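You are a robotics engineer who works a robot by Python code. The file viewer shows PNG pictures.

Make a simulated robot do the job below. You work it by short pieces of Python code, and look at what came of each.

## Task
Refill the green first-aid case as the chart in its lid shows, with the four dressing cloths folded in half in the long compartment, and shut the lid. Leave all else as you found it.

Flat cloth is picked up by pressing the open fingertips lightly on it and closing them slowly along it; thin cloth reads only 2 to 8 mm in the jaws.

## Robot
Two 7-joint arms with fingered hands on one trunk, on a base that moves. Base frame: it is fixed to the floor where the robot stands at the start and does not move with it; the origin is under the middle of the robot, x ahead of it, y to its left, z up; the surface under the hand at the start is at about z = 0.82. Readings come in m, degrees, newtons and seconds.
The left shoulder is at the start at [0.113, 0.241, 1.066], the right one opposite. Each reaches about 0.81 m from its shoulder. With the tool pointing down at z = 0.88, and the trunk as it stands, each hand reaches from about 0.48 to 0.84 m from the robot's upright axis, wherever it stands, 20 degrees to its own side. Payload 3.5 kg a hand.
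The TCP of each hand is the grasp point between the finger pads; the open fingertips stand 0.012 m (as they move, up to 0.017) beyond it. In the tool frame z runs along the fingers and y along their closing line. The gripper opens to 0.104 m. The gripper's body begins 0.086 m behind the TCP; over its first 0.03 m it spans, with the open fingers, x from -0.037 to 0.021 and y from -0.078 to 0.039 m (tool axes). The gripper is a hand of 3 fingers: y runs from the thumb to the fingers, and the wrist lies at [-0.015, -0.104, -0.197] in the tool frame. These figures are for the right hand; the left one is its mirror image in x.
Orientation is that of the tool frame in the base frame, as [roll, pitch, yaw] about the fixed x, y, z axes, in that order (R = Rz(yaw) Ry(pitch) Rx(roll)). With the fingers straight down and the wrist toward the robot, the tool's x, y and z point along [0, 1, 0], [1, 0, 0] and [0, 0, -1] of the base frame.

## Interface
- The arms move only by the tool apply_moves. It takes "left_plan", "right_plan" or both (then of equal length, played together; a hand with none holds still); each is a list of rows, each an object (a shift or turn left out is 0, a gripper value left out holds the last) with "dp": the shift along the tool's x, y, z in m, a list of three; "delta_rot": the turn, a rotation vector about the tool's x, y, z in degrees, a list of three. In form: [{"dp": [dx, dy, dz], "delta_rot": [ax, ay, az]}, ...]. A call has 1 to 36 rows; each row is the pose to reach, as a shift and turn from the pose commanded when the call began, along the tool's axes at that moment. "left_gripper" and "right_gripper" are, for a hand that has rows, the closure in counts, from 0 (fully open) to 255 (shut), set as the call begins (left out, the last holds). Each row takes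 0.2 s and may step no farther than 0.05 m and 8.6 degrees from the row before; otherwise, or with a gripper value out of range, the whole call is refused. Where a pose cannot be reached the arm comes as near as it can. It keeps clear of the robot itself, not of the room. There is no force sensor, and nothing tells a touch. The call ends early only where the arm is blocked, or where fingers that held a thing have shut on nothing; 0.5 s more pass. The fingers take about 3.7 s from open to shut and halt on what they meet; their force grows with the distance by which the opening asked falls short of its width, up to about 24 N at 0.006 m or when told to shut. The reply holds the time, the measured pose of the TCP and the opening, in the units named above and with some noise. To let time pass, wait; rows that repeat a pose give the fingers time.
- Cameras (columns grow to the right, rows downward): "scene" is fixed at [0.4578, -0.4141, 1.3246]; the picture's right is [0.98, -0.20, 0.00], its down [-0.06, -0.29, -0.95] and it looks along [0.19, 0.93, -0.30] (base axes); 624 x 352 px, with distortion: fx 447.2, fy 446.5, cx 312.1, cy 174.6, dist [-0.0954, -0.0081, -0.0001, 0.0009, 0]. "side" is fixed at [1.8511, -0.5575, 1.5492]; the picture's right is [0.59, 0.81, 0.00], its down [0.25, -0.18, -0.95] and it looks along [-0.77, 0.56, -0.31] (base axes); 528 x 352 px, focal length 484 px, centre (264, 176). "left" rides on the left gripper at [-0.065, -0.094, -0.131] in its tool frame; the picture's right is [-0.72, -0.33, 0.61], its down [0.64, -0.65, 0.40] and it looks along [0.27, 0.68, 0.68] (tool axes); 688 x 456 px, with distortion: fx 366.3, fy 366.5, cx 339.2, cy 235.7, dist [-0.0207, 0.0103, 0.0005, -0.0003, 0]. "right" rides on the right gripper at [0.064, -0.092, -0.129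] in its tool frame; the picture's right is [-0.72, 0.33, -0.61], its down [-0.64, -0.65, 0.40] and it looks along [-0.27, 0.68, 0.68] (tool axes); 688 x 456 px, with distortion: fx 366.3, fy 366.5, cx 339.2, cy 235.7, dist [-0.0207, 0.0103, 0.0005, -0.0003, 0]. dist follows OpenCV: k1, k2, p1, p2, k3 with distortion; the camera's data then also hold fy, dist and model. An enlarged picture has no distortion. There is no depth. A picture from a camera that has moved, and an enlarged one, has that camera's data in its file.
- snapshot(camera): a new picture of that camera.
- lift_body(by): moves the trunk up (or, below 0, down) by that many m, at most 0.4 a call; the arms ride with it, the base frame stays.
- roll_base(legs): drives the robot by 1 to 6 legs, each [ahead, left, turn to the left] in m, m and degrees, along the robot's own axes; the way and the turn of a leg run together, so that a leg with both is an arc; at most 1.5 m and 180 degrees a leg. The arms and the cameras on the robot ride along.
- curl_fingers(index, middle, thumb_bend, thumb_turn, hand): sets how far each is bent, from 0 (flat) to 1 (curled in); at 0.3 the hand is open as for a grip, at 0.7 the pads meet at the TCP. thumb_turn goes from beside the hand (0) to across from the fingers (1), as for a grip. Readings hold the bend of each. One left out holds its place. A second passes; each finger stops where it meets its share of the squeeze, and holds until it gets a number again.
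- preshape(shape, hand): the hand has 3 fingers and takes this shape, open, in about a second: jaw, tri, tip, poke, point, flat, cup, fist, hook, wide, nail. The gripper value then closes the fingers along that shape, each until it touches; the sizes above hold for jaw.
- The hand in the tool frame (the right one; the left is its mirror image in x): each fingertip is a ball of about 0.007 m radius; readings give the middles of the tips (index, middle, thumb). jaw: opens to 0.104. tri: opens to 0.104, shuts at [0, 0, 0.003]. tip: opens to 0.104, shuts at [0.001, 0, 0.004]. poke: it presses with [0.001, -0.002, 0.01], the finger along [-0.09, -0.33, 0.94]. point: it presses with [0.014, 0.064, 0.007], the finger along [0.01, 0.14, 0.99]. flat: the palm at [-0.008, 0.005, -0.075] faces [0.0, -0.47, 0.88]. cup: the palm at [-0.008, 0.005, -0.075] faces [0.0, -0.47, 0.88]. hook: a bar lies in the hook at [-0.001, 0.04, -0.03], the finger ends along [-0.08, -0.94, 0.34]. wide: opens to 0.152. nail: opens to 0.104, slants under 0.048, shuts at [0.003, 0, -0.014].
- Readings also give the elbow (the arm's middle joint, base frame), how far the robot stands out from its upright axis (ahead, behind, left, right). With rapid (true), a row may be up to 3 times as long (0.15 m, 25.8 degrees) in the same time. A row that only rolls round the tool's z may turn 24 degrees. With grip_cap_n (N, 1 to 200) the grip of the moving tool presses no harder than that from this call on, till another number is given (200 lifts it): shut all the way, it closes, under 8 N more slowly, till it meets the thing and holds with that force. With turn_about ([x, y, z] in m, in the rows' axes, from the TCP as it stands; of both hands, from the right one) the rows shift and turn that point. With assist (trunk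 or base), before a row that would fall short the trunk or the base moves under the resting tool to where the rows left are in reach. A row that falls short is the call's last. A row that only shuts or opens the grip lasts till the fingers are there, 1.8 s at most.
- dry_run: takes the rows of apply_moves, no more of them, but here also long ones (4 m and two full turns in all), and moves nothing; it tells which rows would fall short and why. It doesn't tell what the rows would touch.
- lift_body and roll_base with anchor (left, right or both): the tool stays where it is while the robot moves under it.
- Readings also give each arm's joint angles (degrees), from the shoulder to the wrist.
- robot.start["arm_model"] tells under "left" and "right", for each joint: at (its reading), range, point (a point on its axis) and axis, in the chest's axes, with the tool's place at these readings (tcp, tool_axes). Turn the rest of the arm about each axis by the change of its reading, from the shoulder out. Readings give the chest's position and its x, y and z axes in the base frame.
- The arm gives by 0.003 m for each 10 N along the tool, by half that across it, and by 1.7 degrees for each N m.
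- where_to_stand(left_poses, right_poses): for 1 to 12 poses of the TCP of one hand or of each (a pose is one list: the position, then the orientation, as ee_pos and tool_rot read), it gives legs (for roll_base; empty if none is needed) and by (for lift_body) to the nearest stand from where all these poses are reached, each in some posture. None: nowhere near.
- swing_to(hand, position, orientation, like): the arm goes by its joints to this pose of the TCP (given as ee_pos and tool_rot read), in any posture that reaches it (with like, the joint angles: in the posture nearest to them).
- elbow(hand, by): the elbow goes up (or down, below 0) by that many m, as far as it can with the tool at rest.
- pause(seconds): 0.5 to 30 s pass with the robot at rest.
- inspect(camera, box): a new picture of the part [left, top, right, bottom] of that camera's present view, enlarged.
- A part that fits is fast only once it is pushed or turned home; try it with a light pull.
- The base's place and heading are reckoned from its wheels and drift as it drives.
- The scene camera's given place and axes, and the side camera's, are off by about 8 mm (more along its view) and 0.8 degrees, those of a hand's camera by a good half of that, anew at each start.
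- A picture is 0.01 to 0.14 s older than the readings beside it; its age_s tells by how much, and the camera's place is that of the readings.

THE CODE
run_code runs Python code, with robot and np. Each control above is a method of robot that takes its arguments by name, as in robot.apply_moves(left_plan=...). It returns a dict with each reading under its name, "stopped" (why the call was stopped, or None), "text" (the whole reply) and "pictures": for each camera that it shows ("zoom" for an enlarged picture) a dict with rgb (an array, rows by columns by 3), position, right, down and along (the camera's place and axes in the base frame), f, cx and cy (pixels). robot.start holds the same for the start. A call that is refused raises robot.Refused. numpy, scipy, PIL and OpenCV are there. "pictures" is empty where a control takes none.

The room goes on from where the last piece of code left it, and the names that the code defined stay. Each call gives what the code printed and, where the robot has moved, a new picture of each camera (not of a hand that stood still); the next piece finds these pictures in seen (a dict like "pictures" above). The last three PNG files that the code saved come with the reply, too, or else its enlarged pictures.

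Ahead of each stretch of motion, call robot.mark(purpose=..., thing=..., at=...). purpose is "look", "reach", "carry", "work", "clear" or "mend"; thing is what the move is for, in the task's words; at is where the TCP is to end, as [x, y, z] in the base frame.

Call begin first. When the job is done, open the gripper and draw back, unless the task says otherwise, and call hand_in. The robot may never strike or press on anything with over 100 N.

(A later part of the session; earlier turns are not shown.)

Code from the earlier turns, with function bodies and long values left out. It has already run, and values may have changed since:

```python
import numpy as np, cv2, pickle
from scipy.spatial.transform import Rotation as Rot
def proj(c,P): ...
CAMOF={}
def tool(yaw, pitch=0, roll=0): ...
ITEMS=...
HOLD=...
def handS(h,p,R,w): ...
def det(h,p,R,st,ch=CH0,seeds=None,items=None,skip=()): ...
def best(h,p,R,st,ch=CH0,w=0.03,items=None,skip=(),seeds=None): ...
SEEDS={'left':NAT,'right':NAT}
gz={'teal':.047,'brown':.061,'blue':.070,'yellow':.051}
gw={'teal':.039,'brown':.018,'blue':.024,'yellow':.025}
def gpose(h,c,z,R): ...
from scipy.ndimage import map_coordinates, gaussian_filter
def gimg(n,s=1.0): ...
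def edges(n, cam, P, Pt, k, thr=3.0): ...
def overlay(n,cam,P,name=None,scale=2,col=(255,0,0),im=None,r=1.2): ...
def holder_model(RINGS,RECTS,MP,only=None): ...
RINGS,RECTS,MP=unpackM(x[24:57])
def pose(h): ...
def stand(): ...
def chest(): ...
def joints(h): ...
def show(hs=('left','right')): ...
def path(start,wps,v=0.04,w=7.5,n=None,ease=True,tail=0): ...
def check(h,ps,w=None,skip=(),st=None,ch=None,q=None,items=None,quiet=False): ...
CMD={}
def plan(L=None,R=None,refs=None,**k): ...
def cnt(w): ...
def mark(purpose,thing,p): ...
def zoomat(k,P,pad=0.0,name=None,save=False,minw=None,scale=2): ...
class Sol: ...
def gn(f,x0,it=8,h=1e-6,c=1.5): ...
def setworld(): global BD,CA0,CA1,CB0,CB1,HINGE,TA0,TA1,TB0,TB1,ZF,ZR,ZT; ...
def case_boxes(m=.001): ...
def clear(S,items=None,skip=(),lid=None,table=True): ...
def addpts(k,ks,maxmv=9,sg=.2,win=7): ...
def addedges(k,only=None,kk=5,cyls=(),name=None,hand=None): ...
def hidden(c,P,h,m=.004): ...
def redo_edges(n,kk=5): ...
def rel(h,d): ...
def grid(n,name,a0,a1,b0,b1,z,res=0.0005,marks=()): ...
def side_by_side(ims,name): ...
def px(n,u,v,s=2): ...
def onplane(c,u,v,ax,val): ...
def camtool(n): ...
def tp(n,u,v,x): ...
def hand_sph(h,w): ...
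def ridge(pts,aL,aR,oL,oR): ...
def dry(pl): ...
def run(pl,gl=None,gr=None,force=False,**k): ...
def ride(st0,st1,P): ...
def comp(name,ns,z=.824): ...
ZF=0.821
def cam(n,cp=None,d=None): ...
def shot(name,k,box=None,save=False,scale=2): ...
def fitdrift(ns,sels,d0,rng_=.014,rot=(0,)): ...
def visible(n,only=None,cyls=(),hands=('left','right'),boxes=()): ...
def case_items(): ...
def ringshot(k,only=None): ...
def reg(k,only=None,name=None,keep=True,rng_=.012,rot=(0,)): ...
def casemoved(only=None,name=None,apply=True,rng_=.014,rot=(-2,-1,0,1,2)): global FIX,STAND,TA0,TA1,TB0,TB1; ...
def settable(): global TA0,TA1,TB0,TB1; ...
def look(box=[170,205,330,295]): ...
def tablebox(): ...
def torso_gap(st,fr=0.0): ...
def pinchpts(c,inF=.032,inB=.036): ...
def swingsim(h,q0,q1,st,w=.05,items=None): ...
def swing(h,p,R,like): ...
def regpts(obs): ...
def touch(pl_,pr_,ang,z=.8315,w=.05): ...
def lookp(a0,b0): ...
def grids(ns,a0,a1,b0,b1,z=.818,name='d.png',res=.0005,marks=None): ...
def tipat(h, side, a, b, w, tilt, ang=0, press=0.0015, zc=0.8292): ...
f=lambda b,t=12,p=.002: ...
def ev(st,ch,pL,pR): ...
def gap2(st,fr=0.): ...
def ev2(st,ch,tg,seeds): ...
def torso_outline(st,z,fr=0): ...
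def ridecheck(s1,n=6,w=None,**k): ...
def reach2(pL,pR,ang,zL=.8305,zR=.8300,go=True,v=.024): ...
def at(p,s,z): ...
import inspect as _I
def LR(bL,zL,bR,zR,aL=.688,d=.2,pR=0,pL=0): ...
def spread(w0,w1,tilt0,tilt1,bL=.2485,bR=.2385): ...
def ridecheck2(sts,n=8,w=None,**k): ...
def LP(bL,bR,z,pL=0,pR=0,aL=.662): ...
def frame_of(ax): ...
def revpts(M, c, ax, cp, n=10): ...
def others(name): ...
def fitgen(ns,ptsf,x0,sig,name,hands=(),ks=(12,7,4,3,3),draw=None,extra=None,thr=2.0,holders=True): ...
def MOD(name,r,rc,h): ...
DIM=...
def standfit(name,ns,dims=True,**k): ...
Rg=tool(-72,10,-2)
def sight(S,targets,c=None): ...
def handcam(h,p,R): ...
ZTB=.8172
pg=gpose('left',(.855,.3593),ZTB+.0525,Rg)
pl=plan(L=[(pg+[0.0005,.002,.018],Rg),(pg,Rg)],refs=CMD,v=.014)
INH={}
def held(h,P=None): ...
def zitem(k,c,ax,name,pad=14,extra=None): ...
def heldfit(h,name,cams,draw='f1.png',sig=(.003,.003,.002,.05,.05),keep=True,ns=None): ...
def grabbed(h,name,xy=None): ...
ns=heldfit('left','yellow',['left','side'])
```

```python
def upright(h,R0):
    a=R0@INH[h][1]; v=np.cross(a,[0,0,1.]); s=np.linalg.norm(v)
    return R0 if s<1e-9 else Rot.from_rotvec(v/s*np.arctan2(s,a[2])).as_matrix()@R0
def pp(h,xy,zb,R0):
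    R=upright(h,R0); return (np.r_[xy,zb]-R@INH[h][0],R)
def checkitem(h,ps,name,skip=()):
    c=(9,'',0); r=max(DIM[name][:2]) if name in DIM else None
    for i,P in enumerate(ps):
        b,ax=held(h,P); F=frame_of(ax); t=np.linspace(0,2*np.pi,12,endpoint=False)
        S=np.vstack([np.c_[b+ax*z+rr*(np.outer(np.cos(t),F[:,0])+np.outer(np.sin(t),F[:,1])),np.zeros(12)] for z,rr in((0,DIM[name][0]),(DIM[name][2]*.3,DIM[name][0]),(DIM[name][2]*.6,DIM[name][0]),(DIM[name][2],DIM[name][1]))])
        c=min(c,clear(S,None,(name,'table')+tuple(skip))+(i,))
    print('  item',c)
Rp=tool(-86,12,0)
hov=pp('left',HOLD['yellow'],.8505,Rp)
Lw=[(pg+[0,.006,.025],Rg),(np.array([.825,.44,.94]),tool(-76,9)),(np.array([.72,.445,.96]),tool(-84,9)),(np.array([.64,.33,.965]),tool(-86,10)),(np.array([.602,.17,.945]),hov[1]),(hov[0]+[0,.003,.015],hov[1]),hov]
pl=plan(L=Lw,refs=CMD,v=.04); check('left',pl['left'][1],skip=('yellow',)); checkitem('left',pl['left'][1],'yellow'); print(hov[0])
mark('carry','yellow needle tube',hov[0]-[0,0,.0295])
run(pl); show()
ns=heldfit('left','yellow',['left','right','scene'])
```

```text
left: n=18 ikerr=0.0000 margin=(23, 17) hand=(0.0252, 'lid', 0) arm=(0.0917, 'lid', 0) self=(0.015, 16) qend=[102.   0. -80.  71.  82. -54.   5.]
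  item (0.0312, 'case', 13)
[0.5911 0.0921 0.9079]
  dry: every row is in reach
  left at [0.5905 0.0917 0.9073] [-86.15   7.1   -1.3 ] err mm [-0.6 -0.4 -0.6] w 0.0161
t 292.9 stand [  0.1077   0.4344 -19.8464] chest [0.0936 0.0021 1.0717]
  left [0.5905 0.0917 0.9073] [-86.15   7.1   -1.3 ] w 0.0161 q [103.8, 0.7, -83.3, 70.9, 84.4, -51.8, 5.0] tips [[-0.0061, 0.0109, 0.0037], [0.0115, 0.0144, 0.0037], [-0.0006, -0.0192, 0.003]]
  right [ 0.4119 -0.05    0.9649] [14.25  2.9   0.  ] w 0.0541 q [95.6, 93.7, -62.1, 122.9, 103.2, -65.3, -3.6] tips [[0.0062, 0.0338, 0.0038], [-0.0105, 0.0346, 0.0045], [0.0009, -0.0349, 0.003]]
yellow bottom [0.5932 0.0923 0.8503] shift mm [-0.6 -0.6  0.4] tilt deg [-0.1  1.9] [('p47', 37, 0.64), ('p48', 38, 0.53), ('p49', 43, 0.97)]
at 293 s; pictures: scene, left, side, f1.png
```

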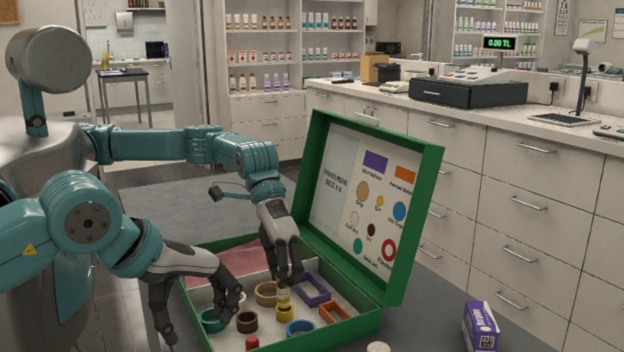

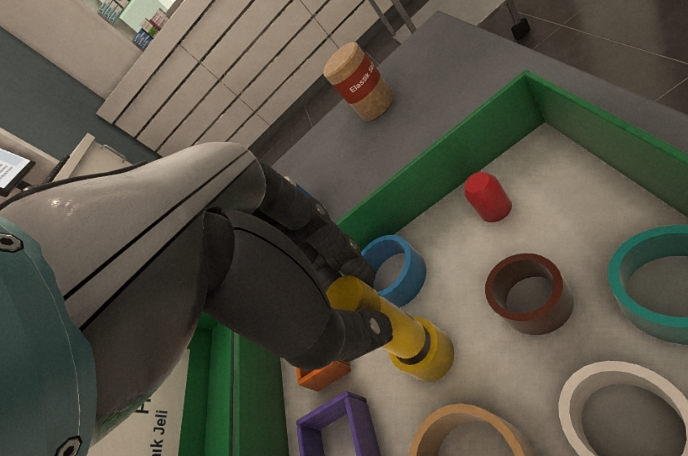

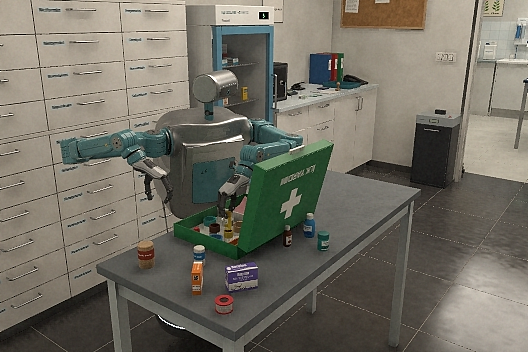

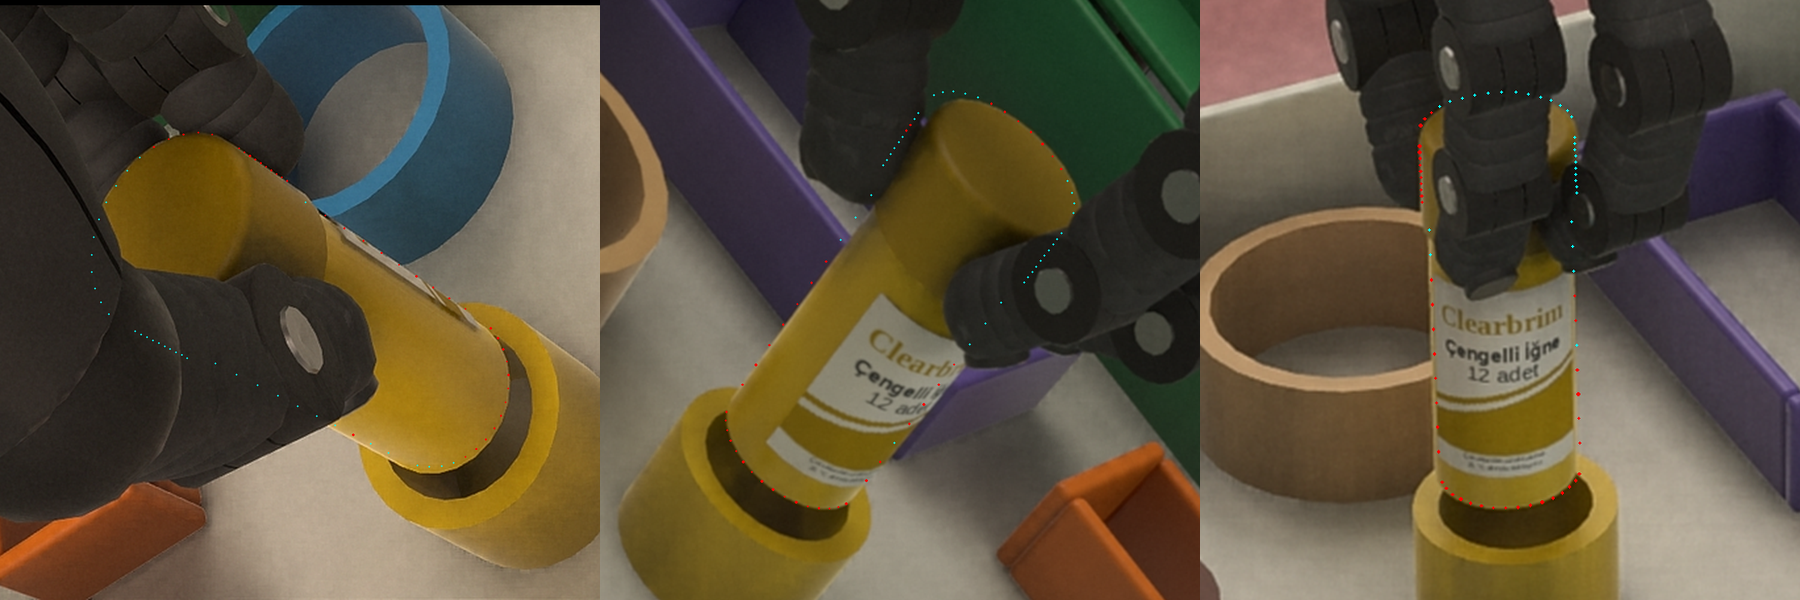

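```python
OFF={}
_cam0=cam
def camo(n):
    c=cam(n); c['position']=c['position']+OFF.get(n,0); return c
def ringfix(n,name,h,near=.075,rng_=.005,draw=False):
    OFF[n]=np.zeros(3); P,Pt=holder_model(RINGS,RECTS,MP); cy,bx=others(name); cy=[c for c in cy if c[0][0]<CA1 and c[0][1]>CB0]
    if h in INH and name:
        b,ax=held(h)
        if name in DIM: cy=cy+[((b+ax*z)[:2],max(DIM[name][:2])+.002,b[2]+z-.002,b[2]+z+DIM[name][2]/3+.002) for z in np.arange(3)*DIM[name][2]/3]
        else: bx=bx+[(b+ax*BOX[name][2]/2,np.r_[BOX[name][:2],BOX[name][2]/2]+.002,heldR(h))]
    sel=visible(n,None,cy,boxes=bx); d=np.linalg.norm(P[:,:2]-HOLD[name],axis=1); sel&=d<near; w=np.where(d<.033 if name not in RECTS else d<.055,1,.5)
    c0=cam(n); cc=lambda x:{**c0,'position':c0['position']+[x[0],x[1],0]}
    im=gimg(n,1.5); G=np.sqrt(sum(np.gradient(im[...,i],axis=a)**2 for i in range(3) for a in(0,1))); G=np.minimum(G/np.percentile(G,95),1)
    g=np.arange(-rng_,rng_+1e-5,.0005); sc=[(map_coordinates(G,proj(cc([u,v]),P[sel]).T[::-1],order=1).sum(),u,v) for u in g for v in g]; x=np.array(max(sc)[1:])
    for kk in(4,3,3):
        ok,uv,nr=edges(n,cc(x),P,Pt,kk,2.); ok&=sel
        s=gn(lambda y:np.r_[w[ok]*((proj(cc(y),P[ok])-uv[ok])*nr[ok]).sum(1)/.7,y/.01],x); x=s.x
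    OFF[n]=np.r_[x,0]
    if draw: overlay(n,cc(x),P[ok],draw)
    return CAMOF[n],(x*1e3).round(1).tolist(),int(ok.sum()),round(float(np.median(np.abs(s.fun)))*.7,2)
src=_I.getsource(fitgen).replace('C={n:cam(n) for n in ns}','C={n:camo(n) for n in ns}'); exec(src)
for n in ns: print(ringfix(n,'yellow','left',draw='r'+CAMOF[n]+'.png'))
heldfit('left','yellow',None,ns=ns,keep=False); print(np.round(HOLD['yellow'],4))
```

```text
('left', [-0.7, 0.8], 77, 0.16)
('right', [-1.1, 1.0], 143, 0.18)
('scene', [-0.0, 0.1], 169, 0.09)
yellow bottom [0.5929 0.0937 0.8498] shift mm [-0.4  1.4 -0.5] tilt deg [0.1 0.3] [('p47', 43, 0.2), ('p48', 45, 0.7), ('p49', 45, 0.57)]
[0.5944 0.0936]
at 293 s; pictures: rright.png, rscene.png, f1.png
```

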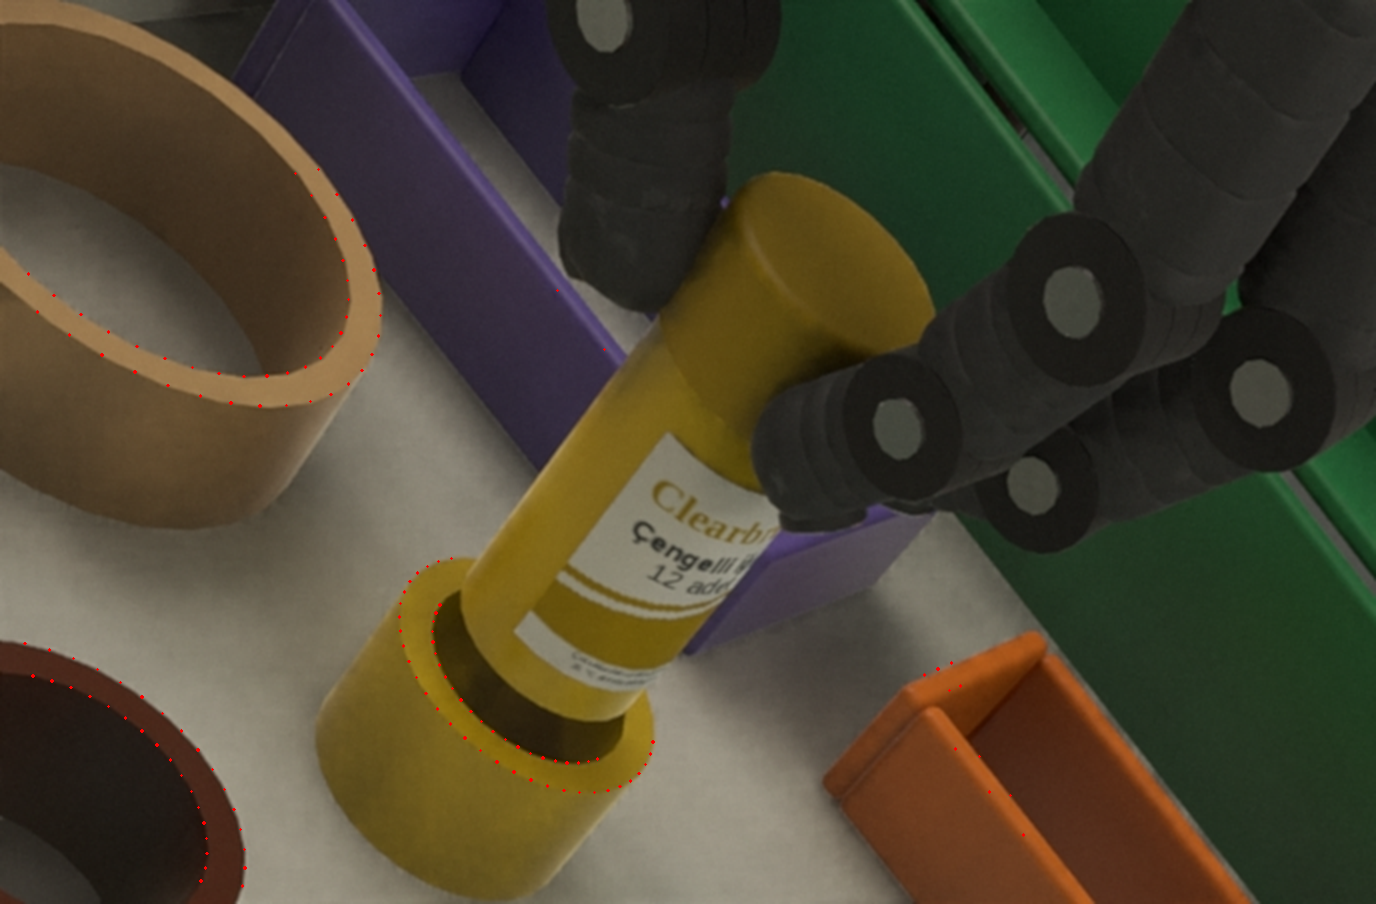

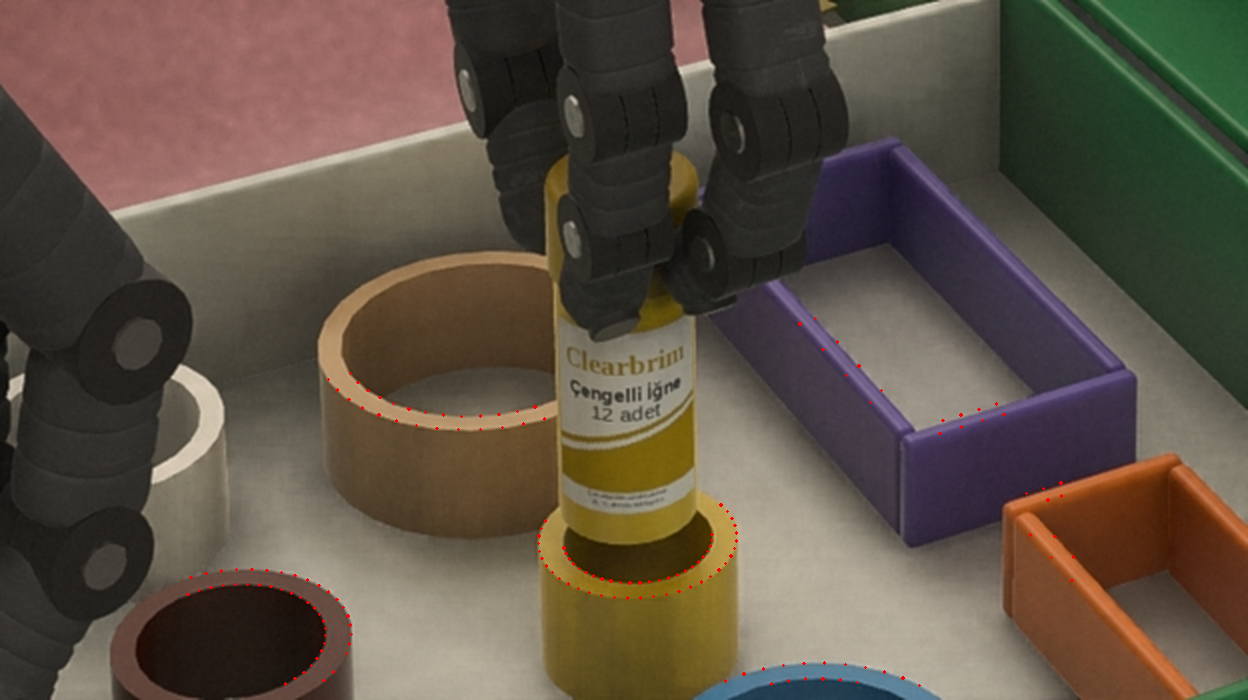

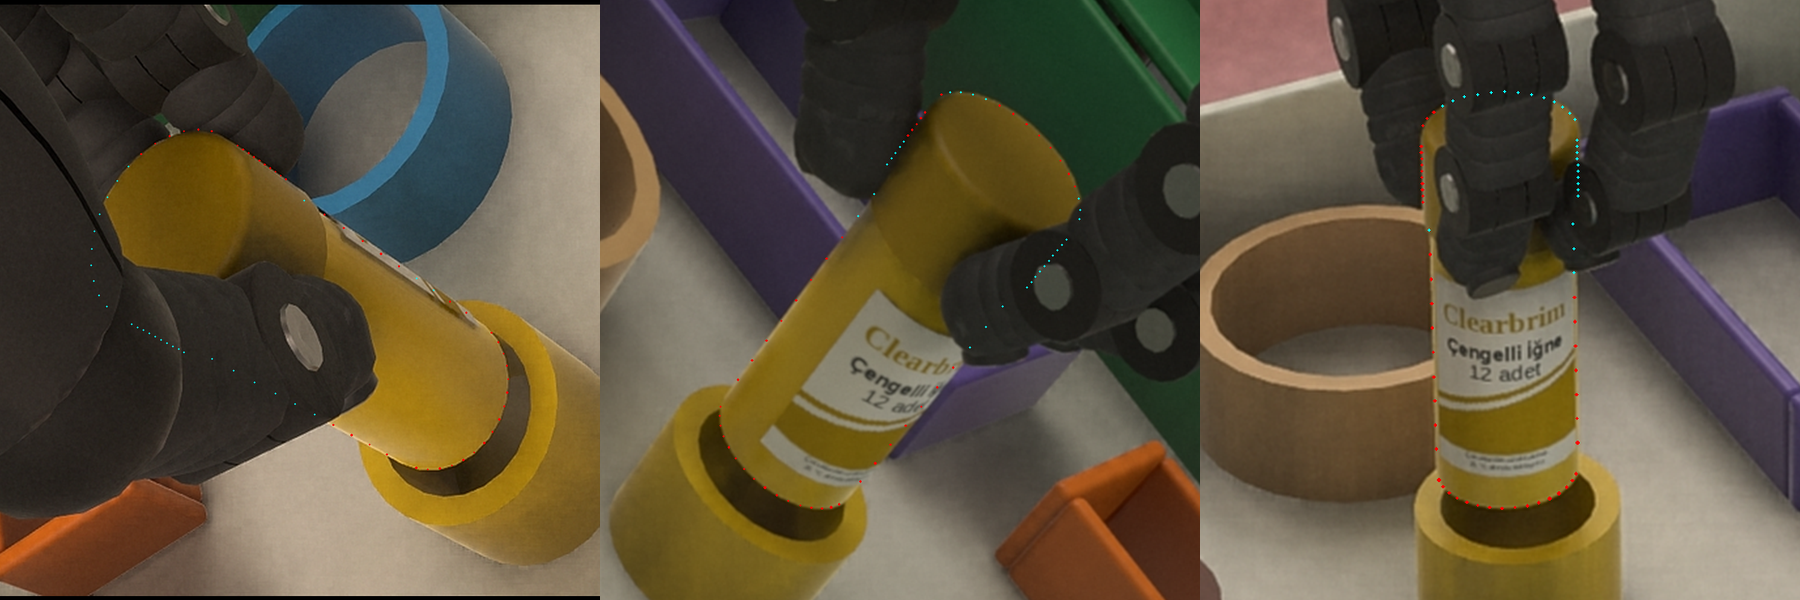

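```python
heldfit('left','yellow',None,ns=ns,draw=None)
def insert(h,name,zend=None,ztop=.8462,v=.008,go=True):
    p,R=pose(h); e=(CMD[h][0]-p)*.3; e[2]=0; a=pp(h,HOLD[name],ztop,R); b=pp(h,HOLD[name],ZF if zend is None else zend,R)
    a=(a[0]+e,a[1]); b=(b[0]+e,b[1]); ps=path(CMD[h],[a],n=2,ease=False)+path(a,[b],v=v); pl={h:(CMD[h],ps)}
    check(h,ps,skip=(name,))
    if go: run(pl); print('bottom',held(h)[0].round(4))
    return pl
insert('left','yellow'); show()
ns=[zitem(k,*held('left'),'yellow',14 if k!='scene' else 4) for k in('left','right','scene')]
for n in ns: print(ringfix(n,'yellow','left'))
heldfit('left','yellow',None,ns=ns,keep=False)
```

```text
yellow bottom [0.5929 0.0937 0.8498] shift mm [-0.4  1.4 -0.5] tilt deg [0.1 0.3] [('p47', 43, 0.2), ('p48', 45, 0.7), ('p49', 45, 0.57)]
  left: n=7 ikerr=0.0000 margin=(23, 1) hand=(0.048, 'table', 6) arm=(0.1325, 'lid', 6) self=(0.015, 0) qend=[100.   0. -84.  70.  82. -50.   4.]
  dry: every row is in reach
  left at [0.592  0.0911 0.8782] [-86.05   6.7   -1.  ] err mm [-0.1 -0.3 -0.2] w 0.0161
bottom [0.5946 0.0936 0.8208]
t 294.6 stand [  0.1077   0.4344 -19.8464] chest [0.0936 0.002  1.0717]
  left [0.592  0.0911 0.8782] [-86.05   6.7   -1.  ] w 0.0161 q [100.9, 0.4, -84.7, 70.4, 82.1, -49.9, 4.6] tips [[-0.0061, 0.0109, 0.0037], [0.0115, 0.0144, 0.0037], [-0.0006, -0.0192, 0.003]]
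  right [ 0.4117 -0.0501  0.9648] [14.25  2.9   0.  ] w 0.0541 q [95.6, 93.7, -62.1, 122.9, 103.2, -65.3, -3.6] tips [[0.0062, 0.0338, 0.0038], [-0.0105, 0.0346, 0.0045], [0.0009, -0.0349, 0.003]]
('left', [-1.1, 0.7], 74, 0.18)
('right', [-1.1, 0.9], 186, 0.17)
('scene', [0.0, 0.1], 203, 0.09)
yellow bottom [0.5944 0.0929 0.8211] shift mm [-0.2 -0.7  0.3] tilt deg [-0.3  0.6] [('p50', 21, 0.31), ('p51', 22, 0.69), ('p52', 21, 0.49)]
at 295 s; pictures: scene, left, side, f1.png
```

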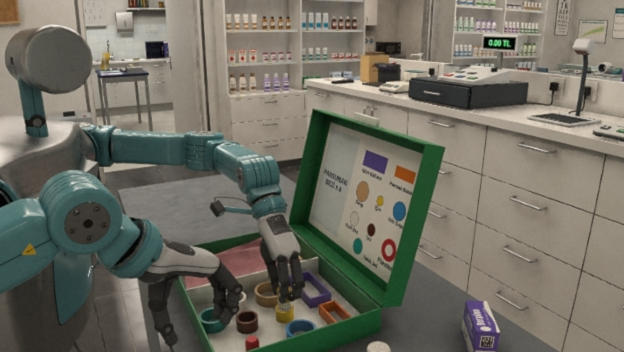

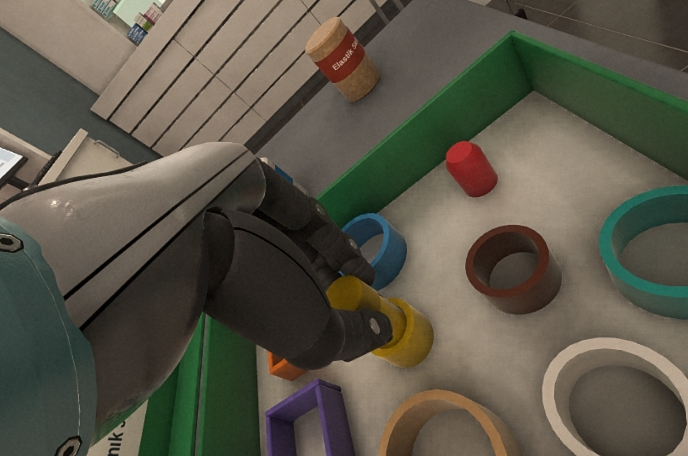

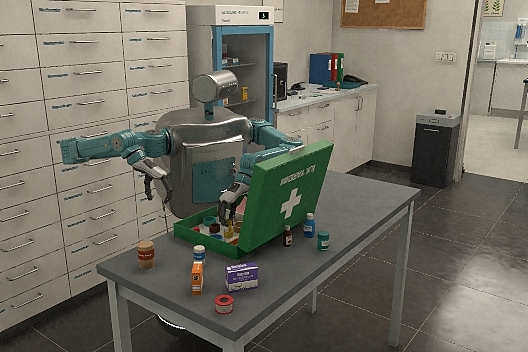

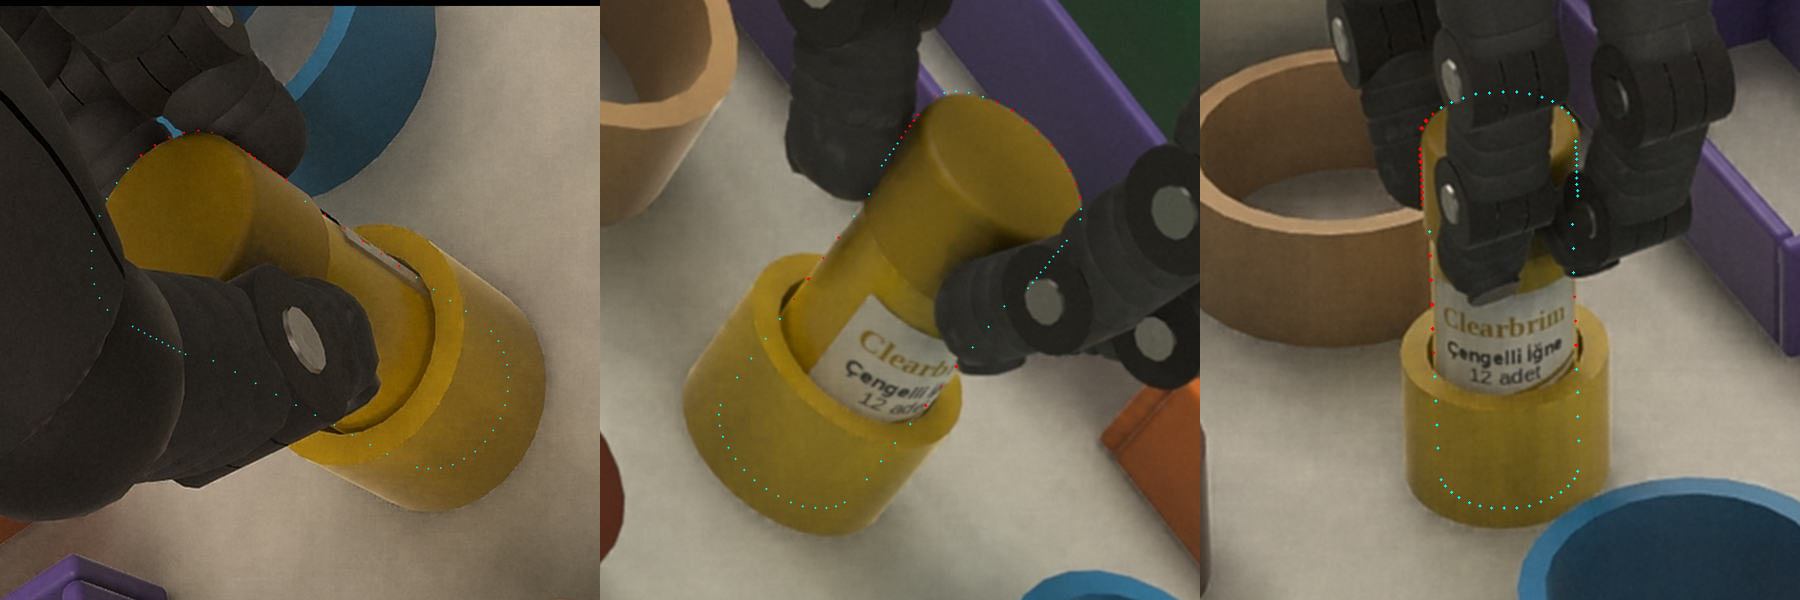

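```python
def placed(name,yaw=0):
    v=ITEMS[name]; v[1]=tuple(HOLD[name]); v[4]=ZF
    if v[0]=='b': v[5]=yaw
placed('yellow'); ITEMS['yellow'][2]=.0123; INH.pop('left')
SI=(0.10,0.14,0.)
tgs=np.array([np.r_[HOLD[k],.85] for k in HOLD]); print(list(HOLD))
for P_,yw in [((.52,.36,.98),-55),((.52,.36,.98),-70),((.56,.34,.97),-75),((.50,.32,.98),-60)]:
    u=ride(SI,stand(),(np.array(P_),tool(yw))); ps=path(CMD['left'],[rel('left',[0,.003,.04]),(np.array([.59,.25,.965]),tool(-80,3)),u],v=.04); q=check('left',ps,w=.04,skip=('yellow',))
    print(P_,yw,u[0].round(3),proj(handcam('left',np.array(P_),tool(yw)),tgs).round(0).astype(int).tolist())
```

```text
['flaster', 'yellow', 'brown', 'sargi', 'gauze', 'teal', 'blue', 'purple', 'orange']
  left: n=14 ikerr=0.0000 margin=(12, 13) hand=(0.0664, 'table', 0) arm=(0.1359, 'lid', 0) self=(0.016, 0) qend=[110.  75. -69. 132. 105. -71.   5.]
(0.52, 0.36, 0.98) -55 [0.577 0.499 0.98 ] [[472, 32], [397, 107], [456, 86], [392, 156], [455, 140], [512, 89], [402, 66], [341, 161], [351, 97]]
  left: n=14 ikerr=0.0000 margin=(18, 12) hand=(0.0664, 'table', 0) arm=(0.1359, 'lid', 0) self=(0.016, 0) qend=[106.  73. -68. 126. 114. -73. -14.]
(0.52, 0.36, 0.98) -70 [0.577 0.499 0.98 ] [[401, 71], [348, 144], [398, 117], [353, 187], [409, 161], [448, 109], [345, 109], [304, 202], [303, 144]]
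  left: n=13 ikerr=0.0000 margin=(24, 0) hand=(0.0666, 'table', 0) arm=(0.136, 'lid', 0) self=(0.016, 0) qend=[105.  64. -69. 116. 112. -73. -21.]
(0.56, 0.34, 0.97) -75 [0.608 0.466 0.97 ] [[409, 66], [358, 146], [411, 112], [368, 189], [430, 156], [468, 99], [349, 111], [314, 210], [306, 151]]
  left: n=13 ikerr=0.0000 margin=(8, 12) hand=(0.0669, 'table', 0) arm=(0.136, 'lid', 0) self=(0.016, 0) qend=[110.  70. -69. 136. 104. -70.  10.]
(0.5, 0.32, 0.98) -60 [0.545 0.468 0.98 ] [[432, 77], [365, 152], [420, 131], [362, 202], [421, 186], [473, 135], [367, 110], [312, 207], [320, 140]]
at 295 s; pictures: none, as the robot has not moved
```

```python
u=ride(SI,stand(),(np.array([.57,.38,.975]),tool(-62)))
ps=[CMD['left']]*2+path(CMD['left'],[rel('left',[0,.003,.04]),(np.array([.595,.25,.965]),tool(-84,3)),u],v=.04); check('left',ps,w=.04,skip=('yellow',))
mark('clear','yellow needle tube',u[0])
run({'left':(CMD['left'],ps)},cnt(.04)); show()
ridecheck2([SI])
zoomat('side',np.array([[.5,-.24,.82],[.9,-.27,.82],[.87,-.08,.9],[.62,-.08,.9],[.5,-.24,.9]]),5,'sd2',True)
shot('sc2','scene',[330,255,530,352],True)
```

```text
left: n=16 ikerr=0.0000 margin=(24, 0) hand=(0.0466, 'table', 0) arm=(0.1325, 'lid', 1) self=(0.016, 0) qend=[105.  70. -68. 117. 108. -73. -13.]
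  dry: every row is in reach
  left at [0.6311 0.5004 0.9751] [-82.05   0.1    0.2 ] err mm [-0.2 -0.2  0.1] w 0.0391
t 299.3 stand [  0.1077   0.4344 -19.8464] chest [0.0933 0.0021 1.0723]
  left [0.6311 0.5004 0.9751] [-82.05   0.1    0.2 ] w 0.0391 q [106.6, 70.6, -70.6, 117.4, 108.8, -72.0, -13.6] tips [[-0.0058, 0.0269, 0.0033], [0.0108, 0.0271, 0.0036], [0.0001, -0.0281, 0.0026]]
  right [ 0.4117 -0.0501  0.9648] [14.25  2.9   0.  ] w 0.0541 q [95.5, 93.7, -62.2, 122.9, 103.1, -65.2, -3.6] tips [[0.0062, 0.0338, 0.0038], [-0.0105, 0.0346, 0.0045], [0.0009, -0.0349, 0.003]]
left (0.0969, 'case') [0.57  0.38  0.975]
right (0.0608, 'sargi') [ 0.551 -0.213  0.965]
gap 0.076
at 299 s; pictures: scene, left, side, sd2.png, sc2.png
```

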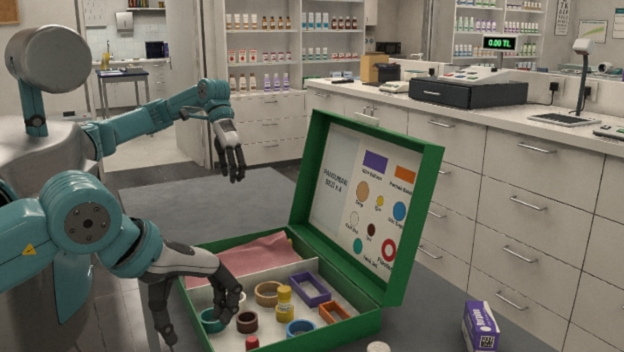

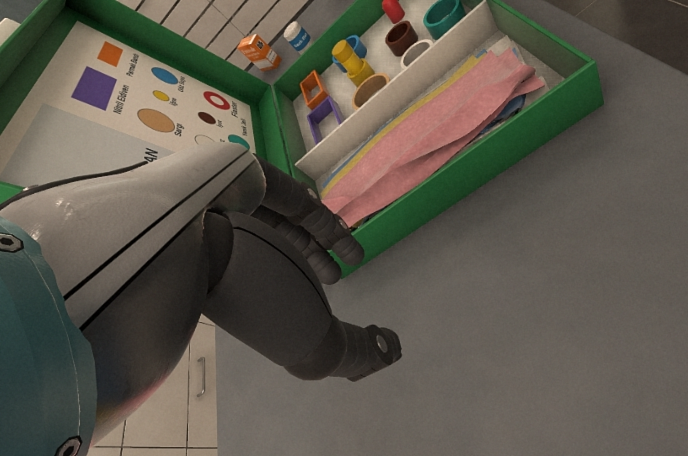

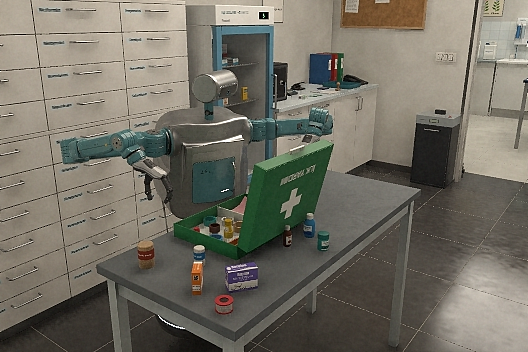

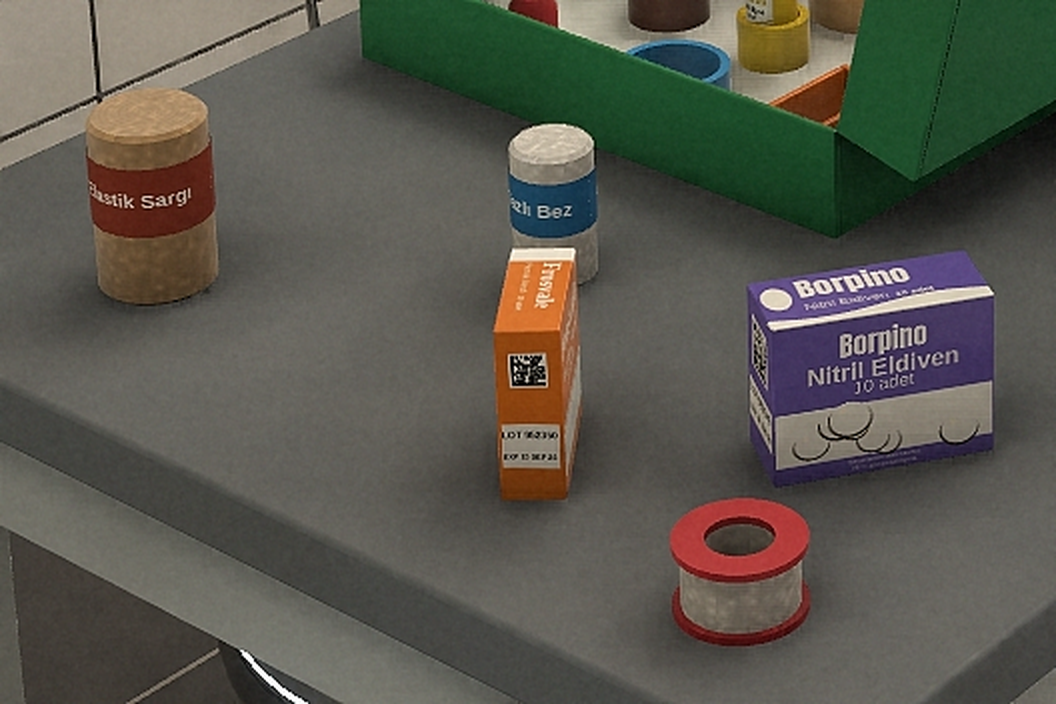

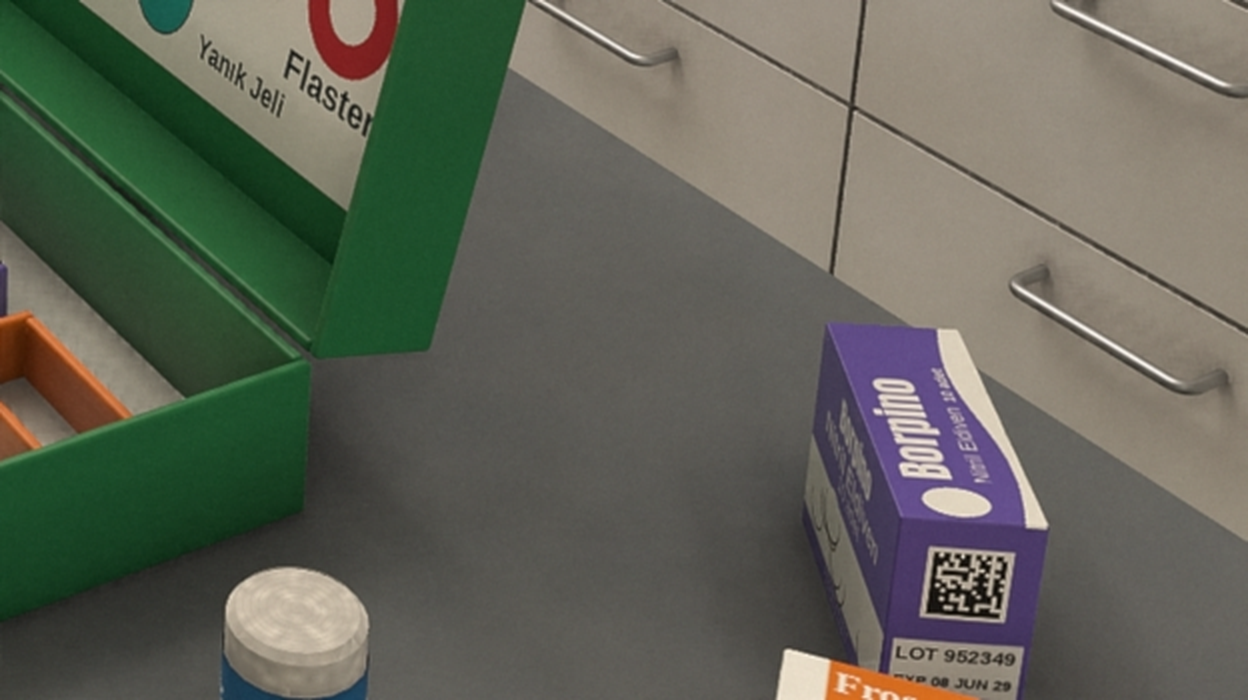

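```python
qR=joints('right'); ch=chest()
def evalstand(S,verbose=True):
    out=[]
    for nm,py,qy in(('purple',(-34,0),(0,0)),('orange',(38.7,0),(0,0)),('gauze',(20,0),(20,0)),('sargi',(20,0),(20,0)),('flaster',(10,0),(10,0))):
        for xy,z,(yw,pt) in((ITEMS[nm][1],ZTB+gz[nm],py),(HOLD[nm],ZF+gz[nm],qy)):
            R=tool(yw,pt); p=gpose('right',xy,z,R); s,q,d=best('right',p,R,S,ch,seeds=[qR]+SEEDS['right'],skip=(nm,)); out.append(s)
            if verbose: print(nm,np.round(xy,2),det('right',p,R,S,ch,seeds=[qR]+SEEDS['right'],skip=(nm,)),clear(handS('right',p,R,gw[nm]+.022),skip=(nm,'table')))
    return out
evalstand(SI)
for S in[(0.10,0.10,0),(0.10,0.18,0),(0.13,0.14,0),(0.13,0.10,-5),(0.12,0.14,-8),(0.14,0.14,5),(0.10,0.10,8)]: print(S,gap2(S)[0],evalstand(S,False))
```

```text
purple [ 0.84 -0.13] [ 98  26 -73  59  44 -82  66] m=33 self=0.057 env=(0.0327, 'lid') d=0.53 (-0.0181, 'lid')
purple [0.67 0.14] [ 98  13 -80  99  48 -94  80] m=21 self=0.038 env=(0.0946, 'sargi') d=0.42 (0.0129, 'case')
orange [ 0.75 -0.21] [ 92  56 -67  74  95 -66 -25] m=49 self=0.096 env=(0.132, 'sargi') d=0.50 (0.0315, 'purple')
orange [0.67 0.04] [ 96  32 -76 111  50 -92  74] m=23 self=0.067 env=(0.0844, 'sargi') d=0.38 (0.0172, 'case')
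gauze [ 0.65 -0.1 ] [ 89  63 -71 118  65 -67  36] m=26 self=0.103 env=(0.1176, 'sargi') d=0.35 (0.059, 'case')
gauze [0.52 0.17] [ 99  14 -84 127  50 -97  88] m=17 self=0.040 env=(0.0941, 'sargi') d=0.31 (0.0091, 'case')
sargi [ 0.53 -0.21] [ 87  99 -70 136  80 -54  21] m=8 self=0.120 env=(0.2186, 'table') d=0.27 (0.0889, 'gauze')
sargi [0.59 0.16] [ 99  17 -80 115  52 -90  74] m=25 self=0.045 env=(0.1439, 'case') d=0.36 (0.0207, 'case')
flaster [ 0.87 -0.24] -- d=0.58 (0.0378, 'orange')
flaster [0.51 0.03] -- d=0.22 (0.0048, 'case')
(0.1, 0.1, 0) 0.119 [16.4, np.float64(17.8), np.float64(50.5), np.float64(22.0), np.float64(25.4), np.float64(18.3), np.float64(3.8), np.float64(21.0), np.float64(30.4), -98]
(0.1, 0.18, 0) 0.119 [16.4, np.float64(21.3), np.float64(47.7), np.float64(25.9), np.float64(28.4), np.float64(10.5), np.float64(14.0), np.float64(23.2), -99, -98]
(0.13, 0.14, 0) 0.089 [16.4, np.float64(20.9), np.float64(51.0), np.float64(20.5), np.float64(19.2), np.float64(12.0), np.float64(3.1), np.float64(22.2), 43.2, -99]
(0.13, 0.1, -5) 0.086 [16.4, np.float64(12.2), np.float64(49.8), np.float64(21.0), np.float64(23.2), np.float64(12.1), np.float64(1.2), np.float64(15.2), np.float64(34.5), -98]
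(0.12, 0.14, -8) 0.089 [16.4, np.float64(14.7), np.float64(46.5), np.float64(25.0), np.float64(29.4), np.float64(16.6), np.float64(9.4), np.float64(18.6), -99, -98]
(0.14, 0.14, 5) 0.079 [16.4, np.float64(24.4), np.float64(52.9), np.float64(17.9), np.float64(12.8), np.float64(5.9), -98, np.float64(15.8), 47.2, -99]
(0.1, 0.1, 8) 0.113 [16.4, np.float64(20.2), np.float64(53.3), np.float64(23.5), np.float64(18.0), np.float64(15.6), -98, np.float64(20.8), 47.4, -98]
at 299 s; pictures: none, as the robot has not moved
```

```python
import time
ORDER=['purple','orange','gauze','sargi','flaster']
def itemsat(k,after=False):
    I={n:list(v) for n,v in ITEMS.items()}
    for n in ORDER[:ORDER.index(k)]:
        I[n][1]=tuple(HOLD[n]); I[n][4]=ZF
        if I[n][0]=='b': I[n][5]=0
    return I
def score(S,nm,where,yw,pt,rl,ch=ch,wadd=.02):
    I=itemsat(nm); xy,z=(ITEMS[nm][1],ZTB+gz[nm]) if where==0 else (HOLD[nm],ZF+gz[nm])
    R=tool(yw,pt,rl); p=gpose('right',xy,z,R); c=clear(handS('right',p,R,gw[nm]+(wadd if where==0 else .01)),I,(nm,'table'))[0]
    if c<.004: return -50+c*100
    s,q,d=best('right',p,R,S,ch,seeds=[qR],skip=(nm,),items=I)
    return min(s,c*2000+4,(0.585-d)*1000)
def bestopt(S,nm):
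    b=(-99,)
    tilts={'purple':[(0,10),(0,15),(0,20),(8,15)],'orange':[(0,0),(0,10),(0,-10)]}.get(nm,[(0,0),(10,0),(-10,0),(0,10),(0,-10)])
    for pt,rl in tilts:
        y0={'purple':[-34.3],'orange':[38.7]}.get(nm,[-20,10,40,70]); y1=[0] if nm in('purple','orange') else [0,20,40,60]
        s0=max((score(S,nm,0,y,pt,rl),y) for y in y0); s1=max((score(S,nm,1,y,pt,rl),y) for y in y1)
        b=max(b,(round(float(min(s0[0],s1[0])),1),pt,rl,s0[1],s1[1]))
    return b
t0=time.time()
for S in[(0.10,0.10,0),(0.11,0.06,0),(0.10,0.06,8),(0.09,0.03,10),(0.12,0.09,-6)]:
    print(S,[bestopt(S,n) for n in ORDER],round(time.time()-t0))
    if time.time()-t0>100: break
```

```text
(0.1, 0.1, 0) [(28.2, 0, 20, -34.3, 0), (30.5, 0, 10, 38.7, 0), (19.9, 0, 10, 70, 20), (29.3, 0, 10, 70, 60), (4.1, 0, -10, 10, 0)] 1
(0.11, 0.06, 0) [(22.5, 0, 20, -34.3, 0), (28.0, 0, 10, 38.7, 0), (19.7, 10, 0, 70, 40), (24.0, 0, 10, 70, 60), (6.2, 0, -10, 10, 20)] 1
(0.1, 0.06, 8) [(30.5, 0, 20, -34.3, 0), (26.2, 0, 10, 38.7, 0), (18.7, 0, 10, 70, 20), (22.8, 0, 10, 70, 60), (6.5, 0, -10, 10, 0)] 2
(0.09, 0.03, 10) [(29.7, 0, 20, -34.3, 0), (25.3, 0, 10, 38.7, 0), (22.1, 0, 10, 70, 20), (20.6, 0, 10, 70, 60), (8.4, -10, 0, -20, 40)] 3
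(0.12, 0.09, -6) [(20.2, 0, 20, -34.3, 0), (30.6, 0, 10, 38.7, 0), (18.7, 10, 0, 70, 40), (24.0, 10, 0, 70, 60), (6.1, 0, 0, -20, 0)] 3
at 299 s; pictures: none, as the robot has not moved
```

```python
I=itemsat('flaster')
for yw in(-15,0,15,30,40):
  for pt,rl in((0,0),(0,-8),(0,-15),(-10,-8)):
    R=tool(yw,pt,rl); p=gpose('right',HOLD['flaster'],ZF+.018,R)
    print(yw,pt,rl,clear(handS('right',p,R,.054),I,('flaster','table')),[det('right',p,R,S,ch,seeds=[qR],items=I,skip=('flaster',)).split('env')[0]+'d'+det('right',p,R,S,ch,seeds=[qR],items=I)[-4:] for S in[(0.10,0.06,8),(0.08,0.0,10)]])
for S in[(0.10,0.06,8),(0.08,0.0,10),(0.09,0.03,10)]:
  for yw in(-20,0,20):
    for pt,rl in((0,0),(0,-8),(-10,-8)):
        R=tool(yw,pt,rl); p=gpose('right',ITEMS['flaster'][1],ZTB+.018,R); print(S,yw,pt,rl,det('right',p,R,S,ch,seeds=[qR],items=I,skip=('flaster',)))
```

```text
-15 0 0 (0.0092, 'case') ['[ 107   20  -98  139   62 -113  138] m=2 self=0.048 d0.26', '[ 112   12 -101  127   65 -107  138] m=8 self=0.034 d0.31']
-15 0 -8 (0.0129, 'case') ['[ 113   15 -102  133   70 -111  136] m=4 self=0.038 d0.28', '[ 113    8 -102  121   71 -109  133] m=6 self=0.025 d0.34']
-15 0 -15 (0.0143, 'case') ['[ 115   10 -104  128   76 -111  133] m=4 self=0.029 d0.31', '[ 114    4 -103  115   76 -110  129] m=5 self=0.018 d0.36']
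-15 -10 -8 (0.0108, 'case') ['[ 106   21  -93  129   73 -110  127] m=5 self=0.049 d0.30', '[ 106   13  -93  118   73 -110  125] m=5 self=0.037 d0.35']
0 0 0 (0.0115, 'case') ['-- d=0.24d0.24', '[  95   19  -87  132   49 -114  114] m=1 self=0.048 d0.29']
0 0 -8 (0.0115, 'case') ['[ 107   20  -98  139   59 -111  120] m=4 self=0.048 d0.26', '[ 106   13  -96  127   59 -111  118] m=4 self=0.036 d0.31']
0 0 -15 (0.0115, 'case') ['[ 115   14 -104  134   67 -108  122] m=7 self=0.035 d0.28', '[ 114    7 -103  122   67 -108  118] m=7 self=0.024 d0.33']
0 -10 -8 (0.0153, 'case') ['[  97   24  -85  133   63 -114  109] m=1 self=0.055 d0.28', '[ 105   16  -93  122   67 -106  111] m=9 self=0.041 d0.33']
15 0 0 (0.0124, 'case') ['-- d=0.22d0.22', '[  95   25  -87  136   46 -104   99] m=8 self=0.057 d0.27']
15 0 -8 (0.0117, 'case') ['-- d=0.24d0.24', '[  96   19  -88  132   48 -111   97] m=4 self=0.047 d0.29']
15 0 -15 (0.011, 'case') ['[ 103   20  -96  140   53 -112  103] m=3 self=0.042 d0.25', '[ 107   13  -98  129   56 -108  103] m=7 self=0.036 d0.30']
15 -10 -8 (0.0151, 'case') ['[  96   27  -84  137   59 -108   94] m=7 self=0.060 d0.27', '[  97   19  -85  125   59 -108   93] m=7 self=0.048 d0.32']
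30 0 0 (0.0088, 'case') ['-- d=0.22d0.22', '[ 93  31 -85 138  45 -93  82] m=6 self=0.066 d0.26']
30 0 -8 (0.011, 'case') ['-- d=0.22d0.22', '[  95   25  -87  136   45 -101   82] m=8 self=0.056 d0.27']
30 0 -15 (0.0128, 'case') ['-- d=0.23d0.23', '[  96   19  -90  134   44 -108   82] m=7 self=0.048 d0.28']
30 -10 -8 (0.0138, 'case') ['[  96   32  -84  139   57 -100   78] m=5 self=0.066 d0.26', '[  96   23  -84  128   57 -101   78] m=14 self=0.054 d0.31']
40 0 0 (0.0023, 'case') ['-- d=0.22d0.22', '[ 91  35 -82 138  47 -86  70] m=6 self=0.071 d0.26']
40 0 -8 (0.0042, 'case') ['-- d=0.22d0.22', '[ 93  29 -85 138  44 -95  71] m=6 self=0.063 d0.26']
40 0 -15 (0.0058, 'case') ['-- d=0.22d0.22', '[  95   24  -89  137   43 -101   72] m=7 self=0.055 d0.27']
40 -10 -8 (0.0074, 'case') ['[ 94  34 -82 140  57 -96  67] m=4 self=0.070 d0.25', '[ 95  25 -83 129  57 -96  68] m=15 self=0.057 d0.30']
(0.1, 0.06, 8) -20 0 0 [ 92  42 -72  62  50 -69  50] m=46 self=0.081 env=(0.1486, 'table') d=0.53
(0.1, 0.06, 8) -20 0 -8 [ 94  38 -73  58  45 -74  48] m=41 self=0.075 env=(0.1305, 'lid') d=0.54
(0.1, 0.06, 8) -20 -10 -8 [ 98  28 -73  36  54 -75  34] m=34 self=0.061 env=(0.1411, 'lid') d=0.57
(0.1, 0.06, 8) 0 0 0 [ 92  46 -71  60  63 -60  24] m=55 self=0.085 env=(0.1502, 'table') d=0.53
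(0.1, 0.06, 8) 0 0 -8 [ 92  43 -72  62  54 -64  27] m=51 self=0.082 env=(0.1493, 'table') d=0.53
(0.1, 0.06, 8) 0 -10 -8 [ 97  33 -72  42  61 -70  15] m=40 self=0.069 env=(0.1631, 'lid') d=0.56
(0.1, 0.06, 8) 20 0 0 [ 92  45 -69  51  81 -57  -9] m=49 self=0.084 env=(0.1517, 'table') d=0.55
(0.1, 0.06, 8) 20 0 -8 [ 92  46 -70  59  70 -57  -1] m=57 self=0.085 env=(0.1504, 'table') d=0.53
(0.1, 0.06, 8) 20 -10 -8 [ 97  35 -71  41  71 -67  -9] m=39 self=0.072 env=(0.1633, 'table') d=0.56
(0.08, 0.0, 10) -20 0 0 [ 94  36 -72  57  47 -70  53] m=45 self=0.073 env=(0.1505, 'table') d=0.54
(0.08, 0.0, 10) -20 0 -8 [ 95  31 -74  52  43 -75  50] m=40 self=0.066 env=(0.1305, 'lid') d=0.55
(0.08, 0.0, 10) -20 -10 -8 -- d=0.58
(0.08, 0.0, 10) 0 0 0 [ 93  40 -71  58  59 -61  29] m=54 self=0.078 env=(0.1533, 'table') d=0.54
(0.08, 0.0, 10) 0 0 -8 [ 94  38 -72  58  52 -65  31] m=50 self=0.075 env=(0.1516, 'table') d=0.54
(0.08, 0.0, 10) 0 -10 -8 [ 98  26 -72  35  59 -70  17] m=33 self=0.059 env=(0.1632, 'lid') d=0.57
(0.08, 0.0, 10) 20 0 0 [ 93  40 -69  50  76 -57  -3] m=48 self=0.078 env=(0.1549, 'table') d=0.55
(0.08, 0.0, 10) 20 0 -8 [ 93  41 -71  57  66 -58   4] m=55 self=0.079 env=(0.1537, 'table') d=0.54
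(0.08, 0.0, 10) 20 -10 -8 [ 98  29 -71  36  69 -66  -6] m=34 self=0.063 env=(0.1665, 'table') d=0.57
(0.09, 0.03, 10) -20 0 0 [ 93  42 -72  62  49 -70  52] m=45 self=0.080 env=(0.1493, 'table') d=0.53
(0.09, 0.03, 10) -20 0 -8 [ 94  37 -73  57  44 -75  50] m=40 self=0.074 env=(0.1305, 'lid') d=0.54
(0.09, 0.03, 10) -20 -10 -8 [ 99  27 -73  34  53 -76  36] m=32 self=0.060 env=(0.1411, 'lid') d=0.57
(0.09, 0.03, 10) 0 0 0 [ 92  45 -71  61  61 -61  28] m=54 self=0.084 env=(0.152, 'table') d=0.53
(0.09, 0.03, 10) 0 0 -8 [ 93  43 -72  62  53 -65  30] m=50 self=0.081 env=(0.1503, 'table') d=0.53
(0.09, 0.03, 10) 0 -10 -8 [ 97  33 -72  42  60 -71  18] m=40 self=0.068 env=(0.1631, 'lid') d=0.56
(0.09, 0.03, 10) 20 0 0 [ 92  45 -69  53  78 -57  -5] m=51 self=0.084 env=(0.1533, 'table') d=0.55
(0.09, 0.03, 10) 20 0 -8 [ 92  46 -70  60  68 -57   2] m=58 self=0.085 env=(0.1523, 'table') d=0.53
(0.09, 0.03, 10) 20 -10 -8 [ 97  35 -71  42  69 -67  -6] m=40 self=0.071 env=(0.1631, 'table') d=0.56
at 299 s; pictures: none, as the robot has not moved
```

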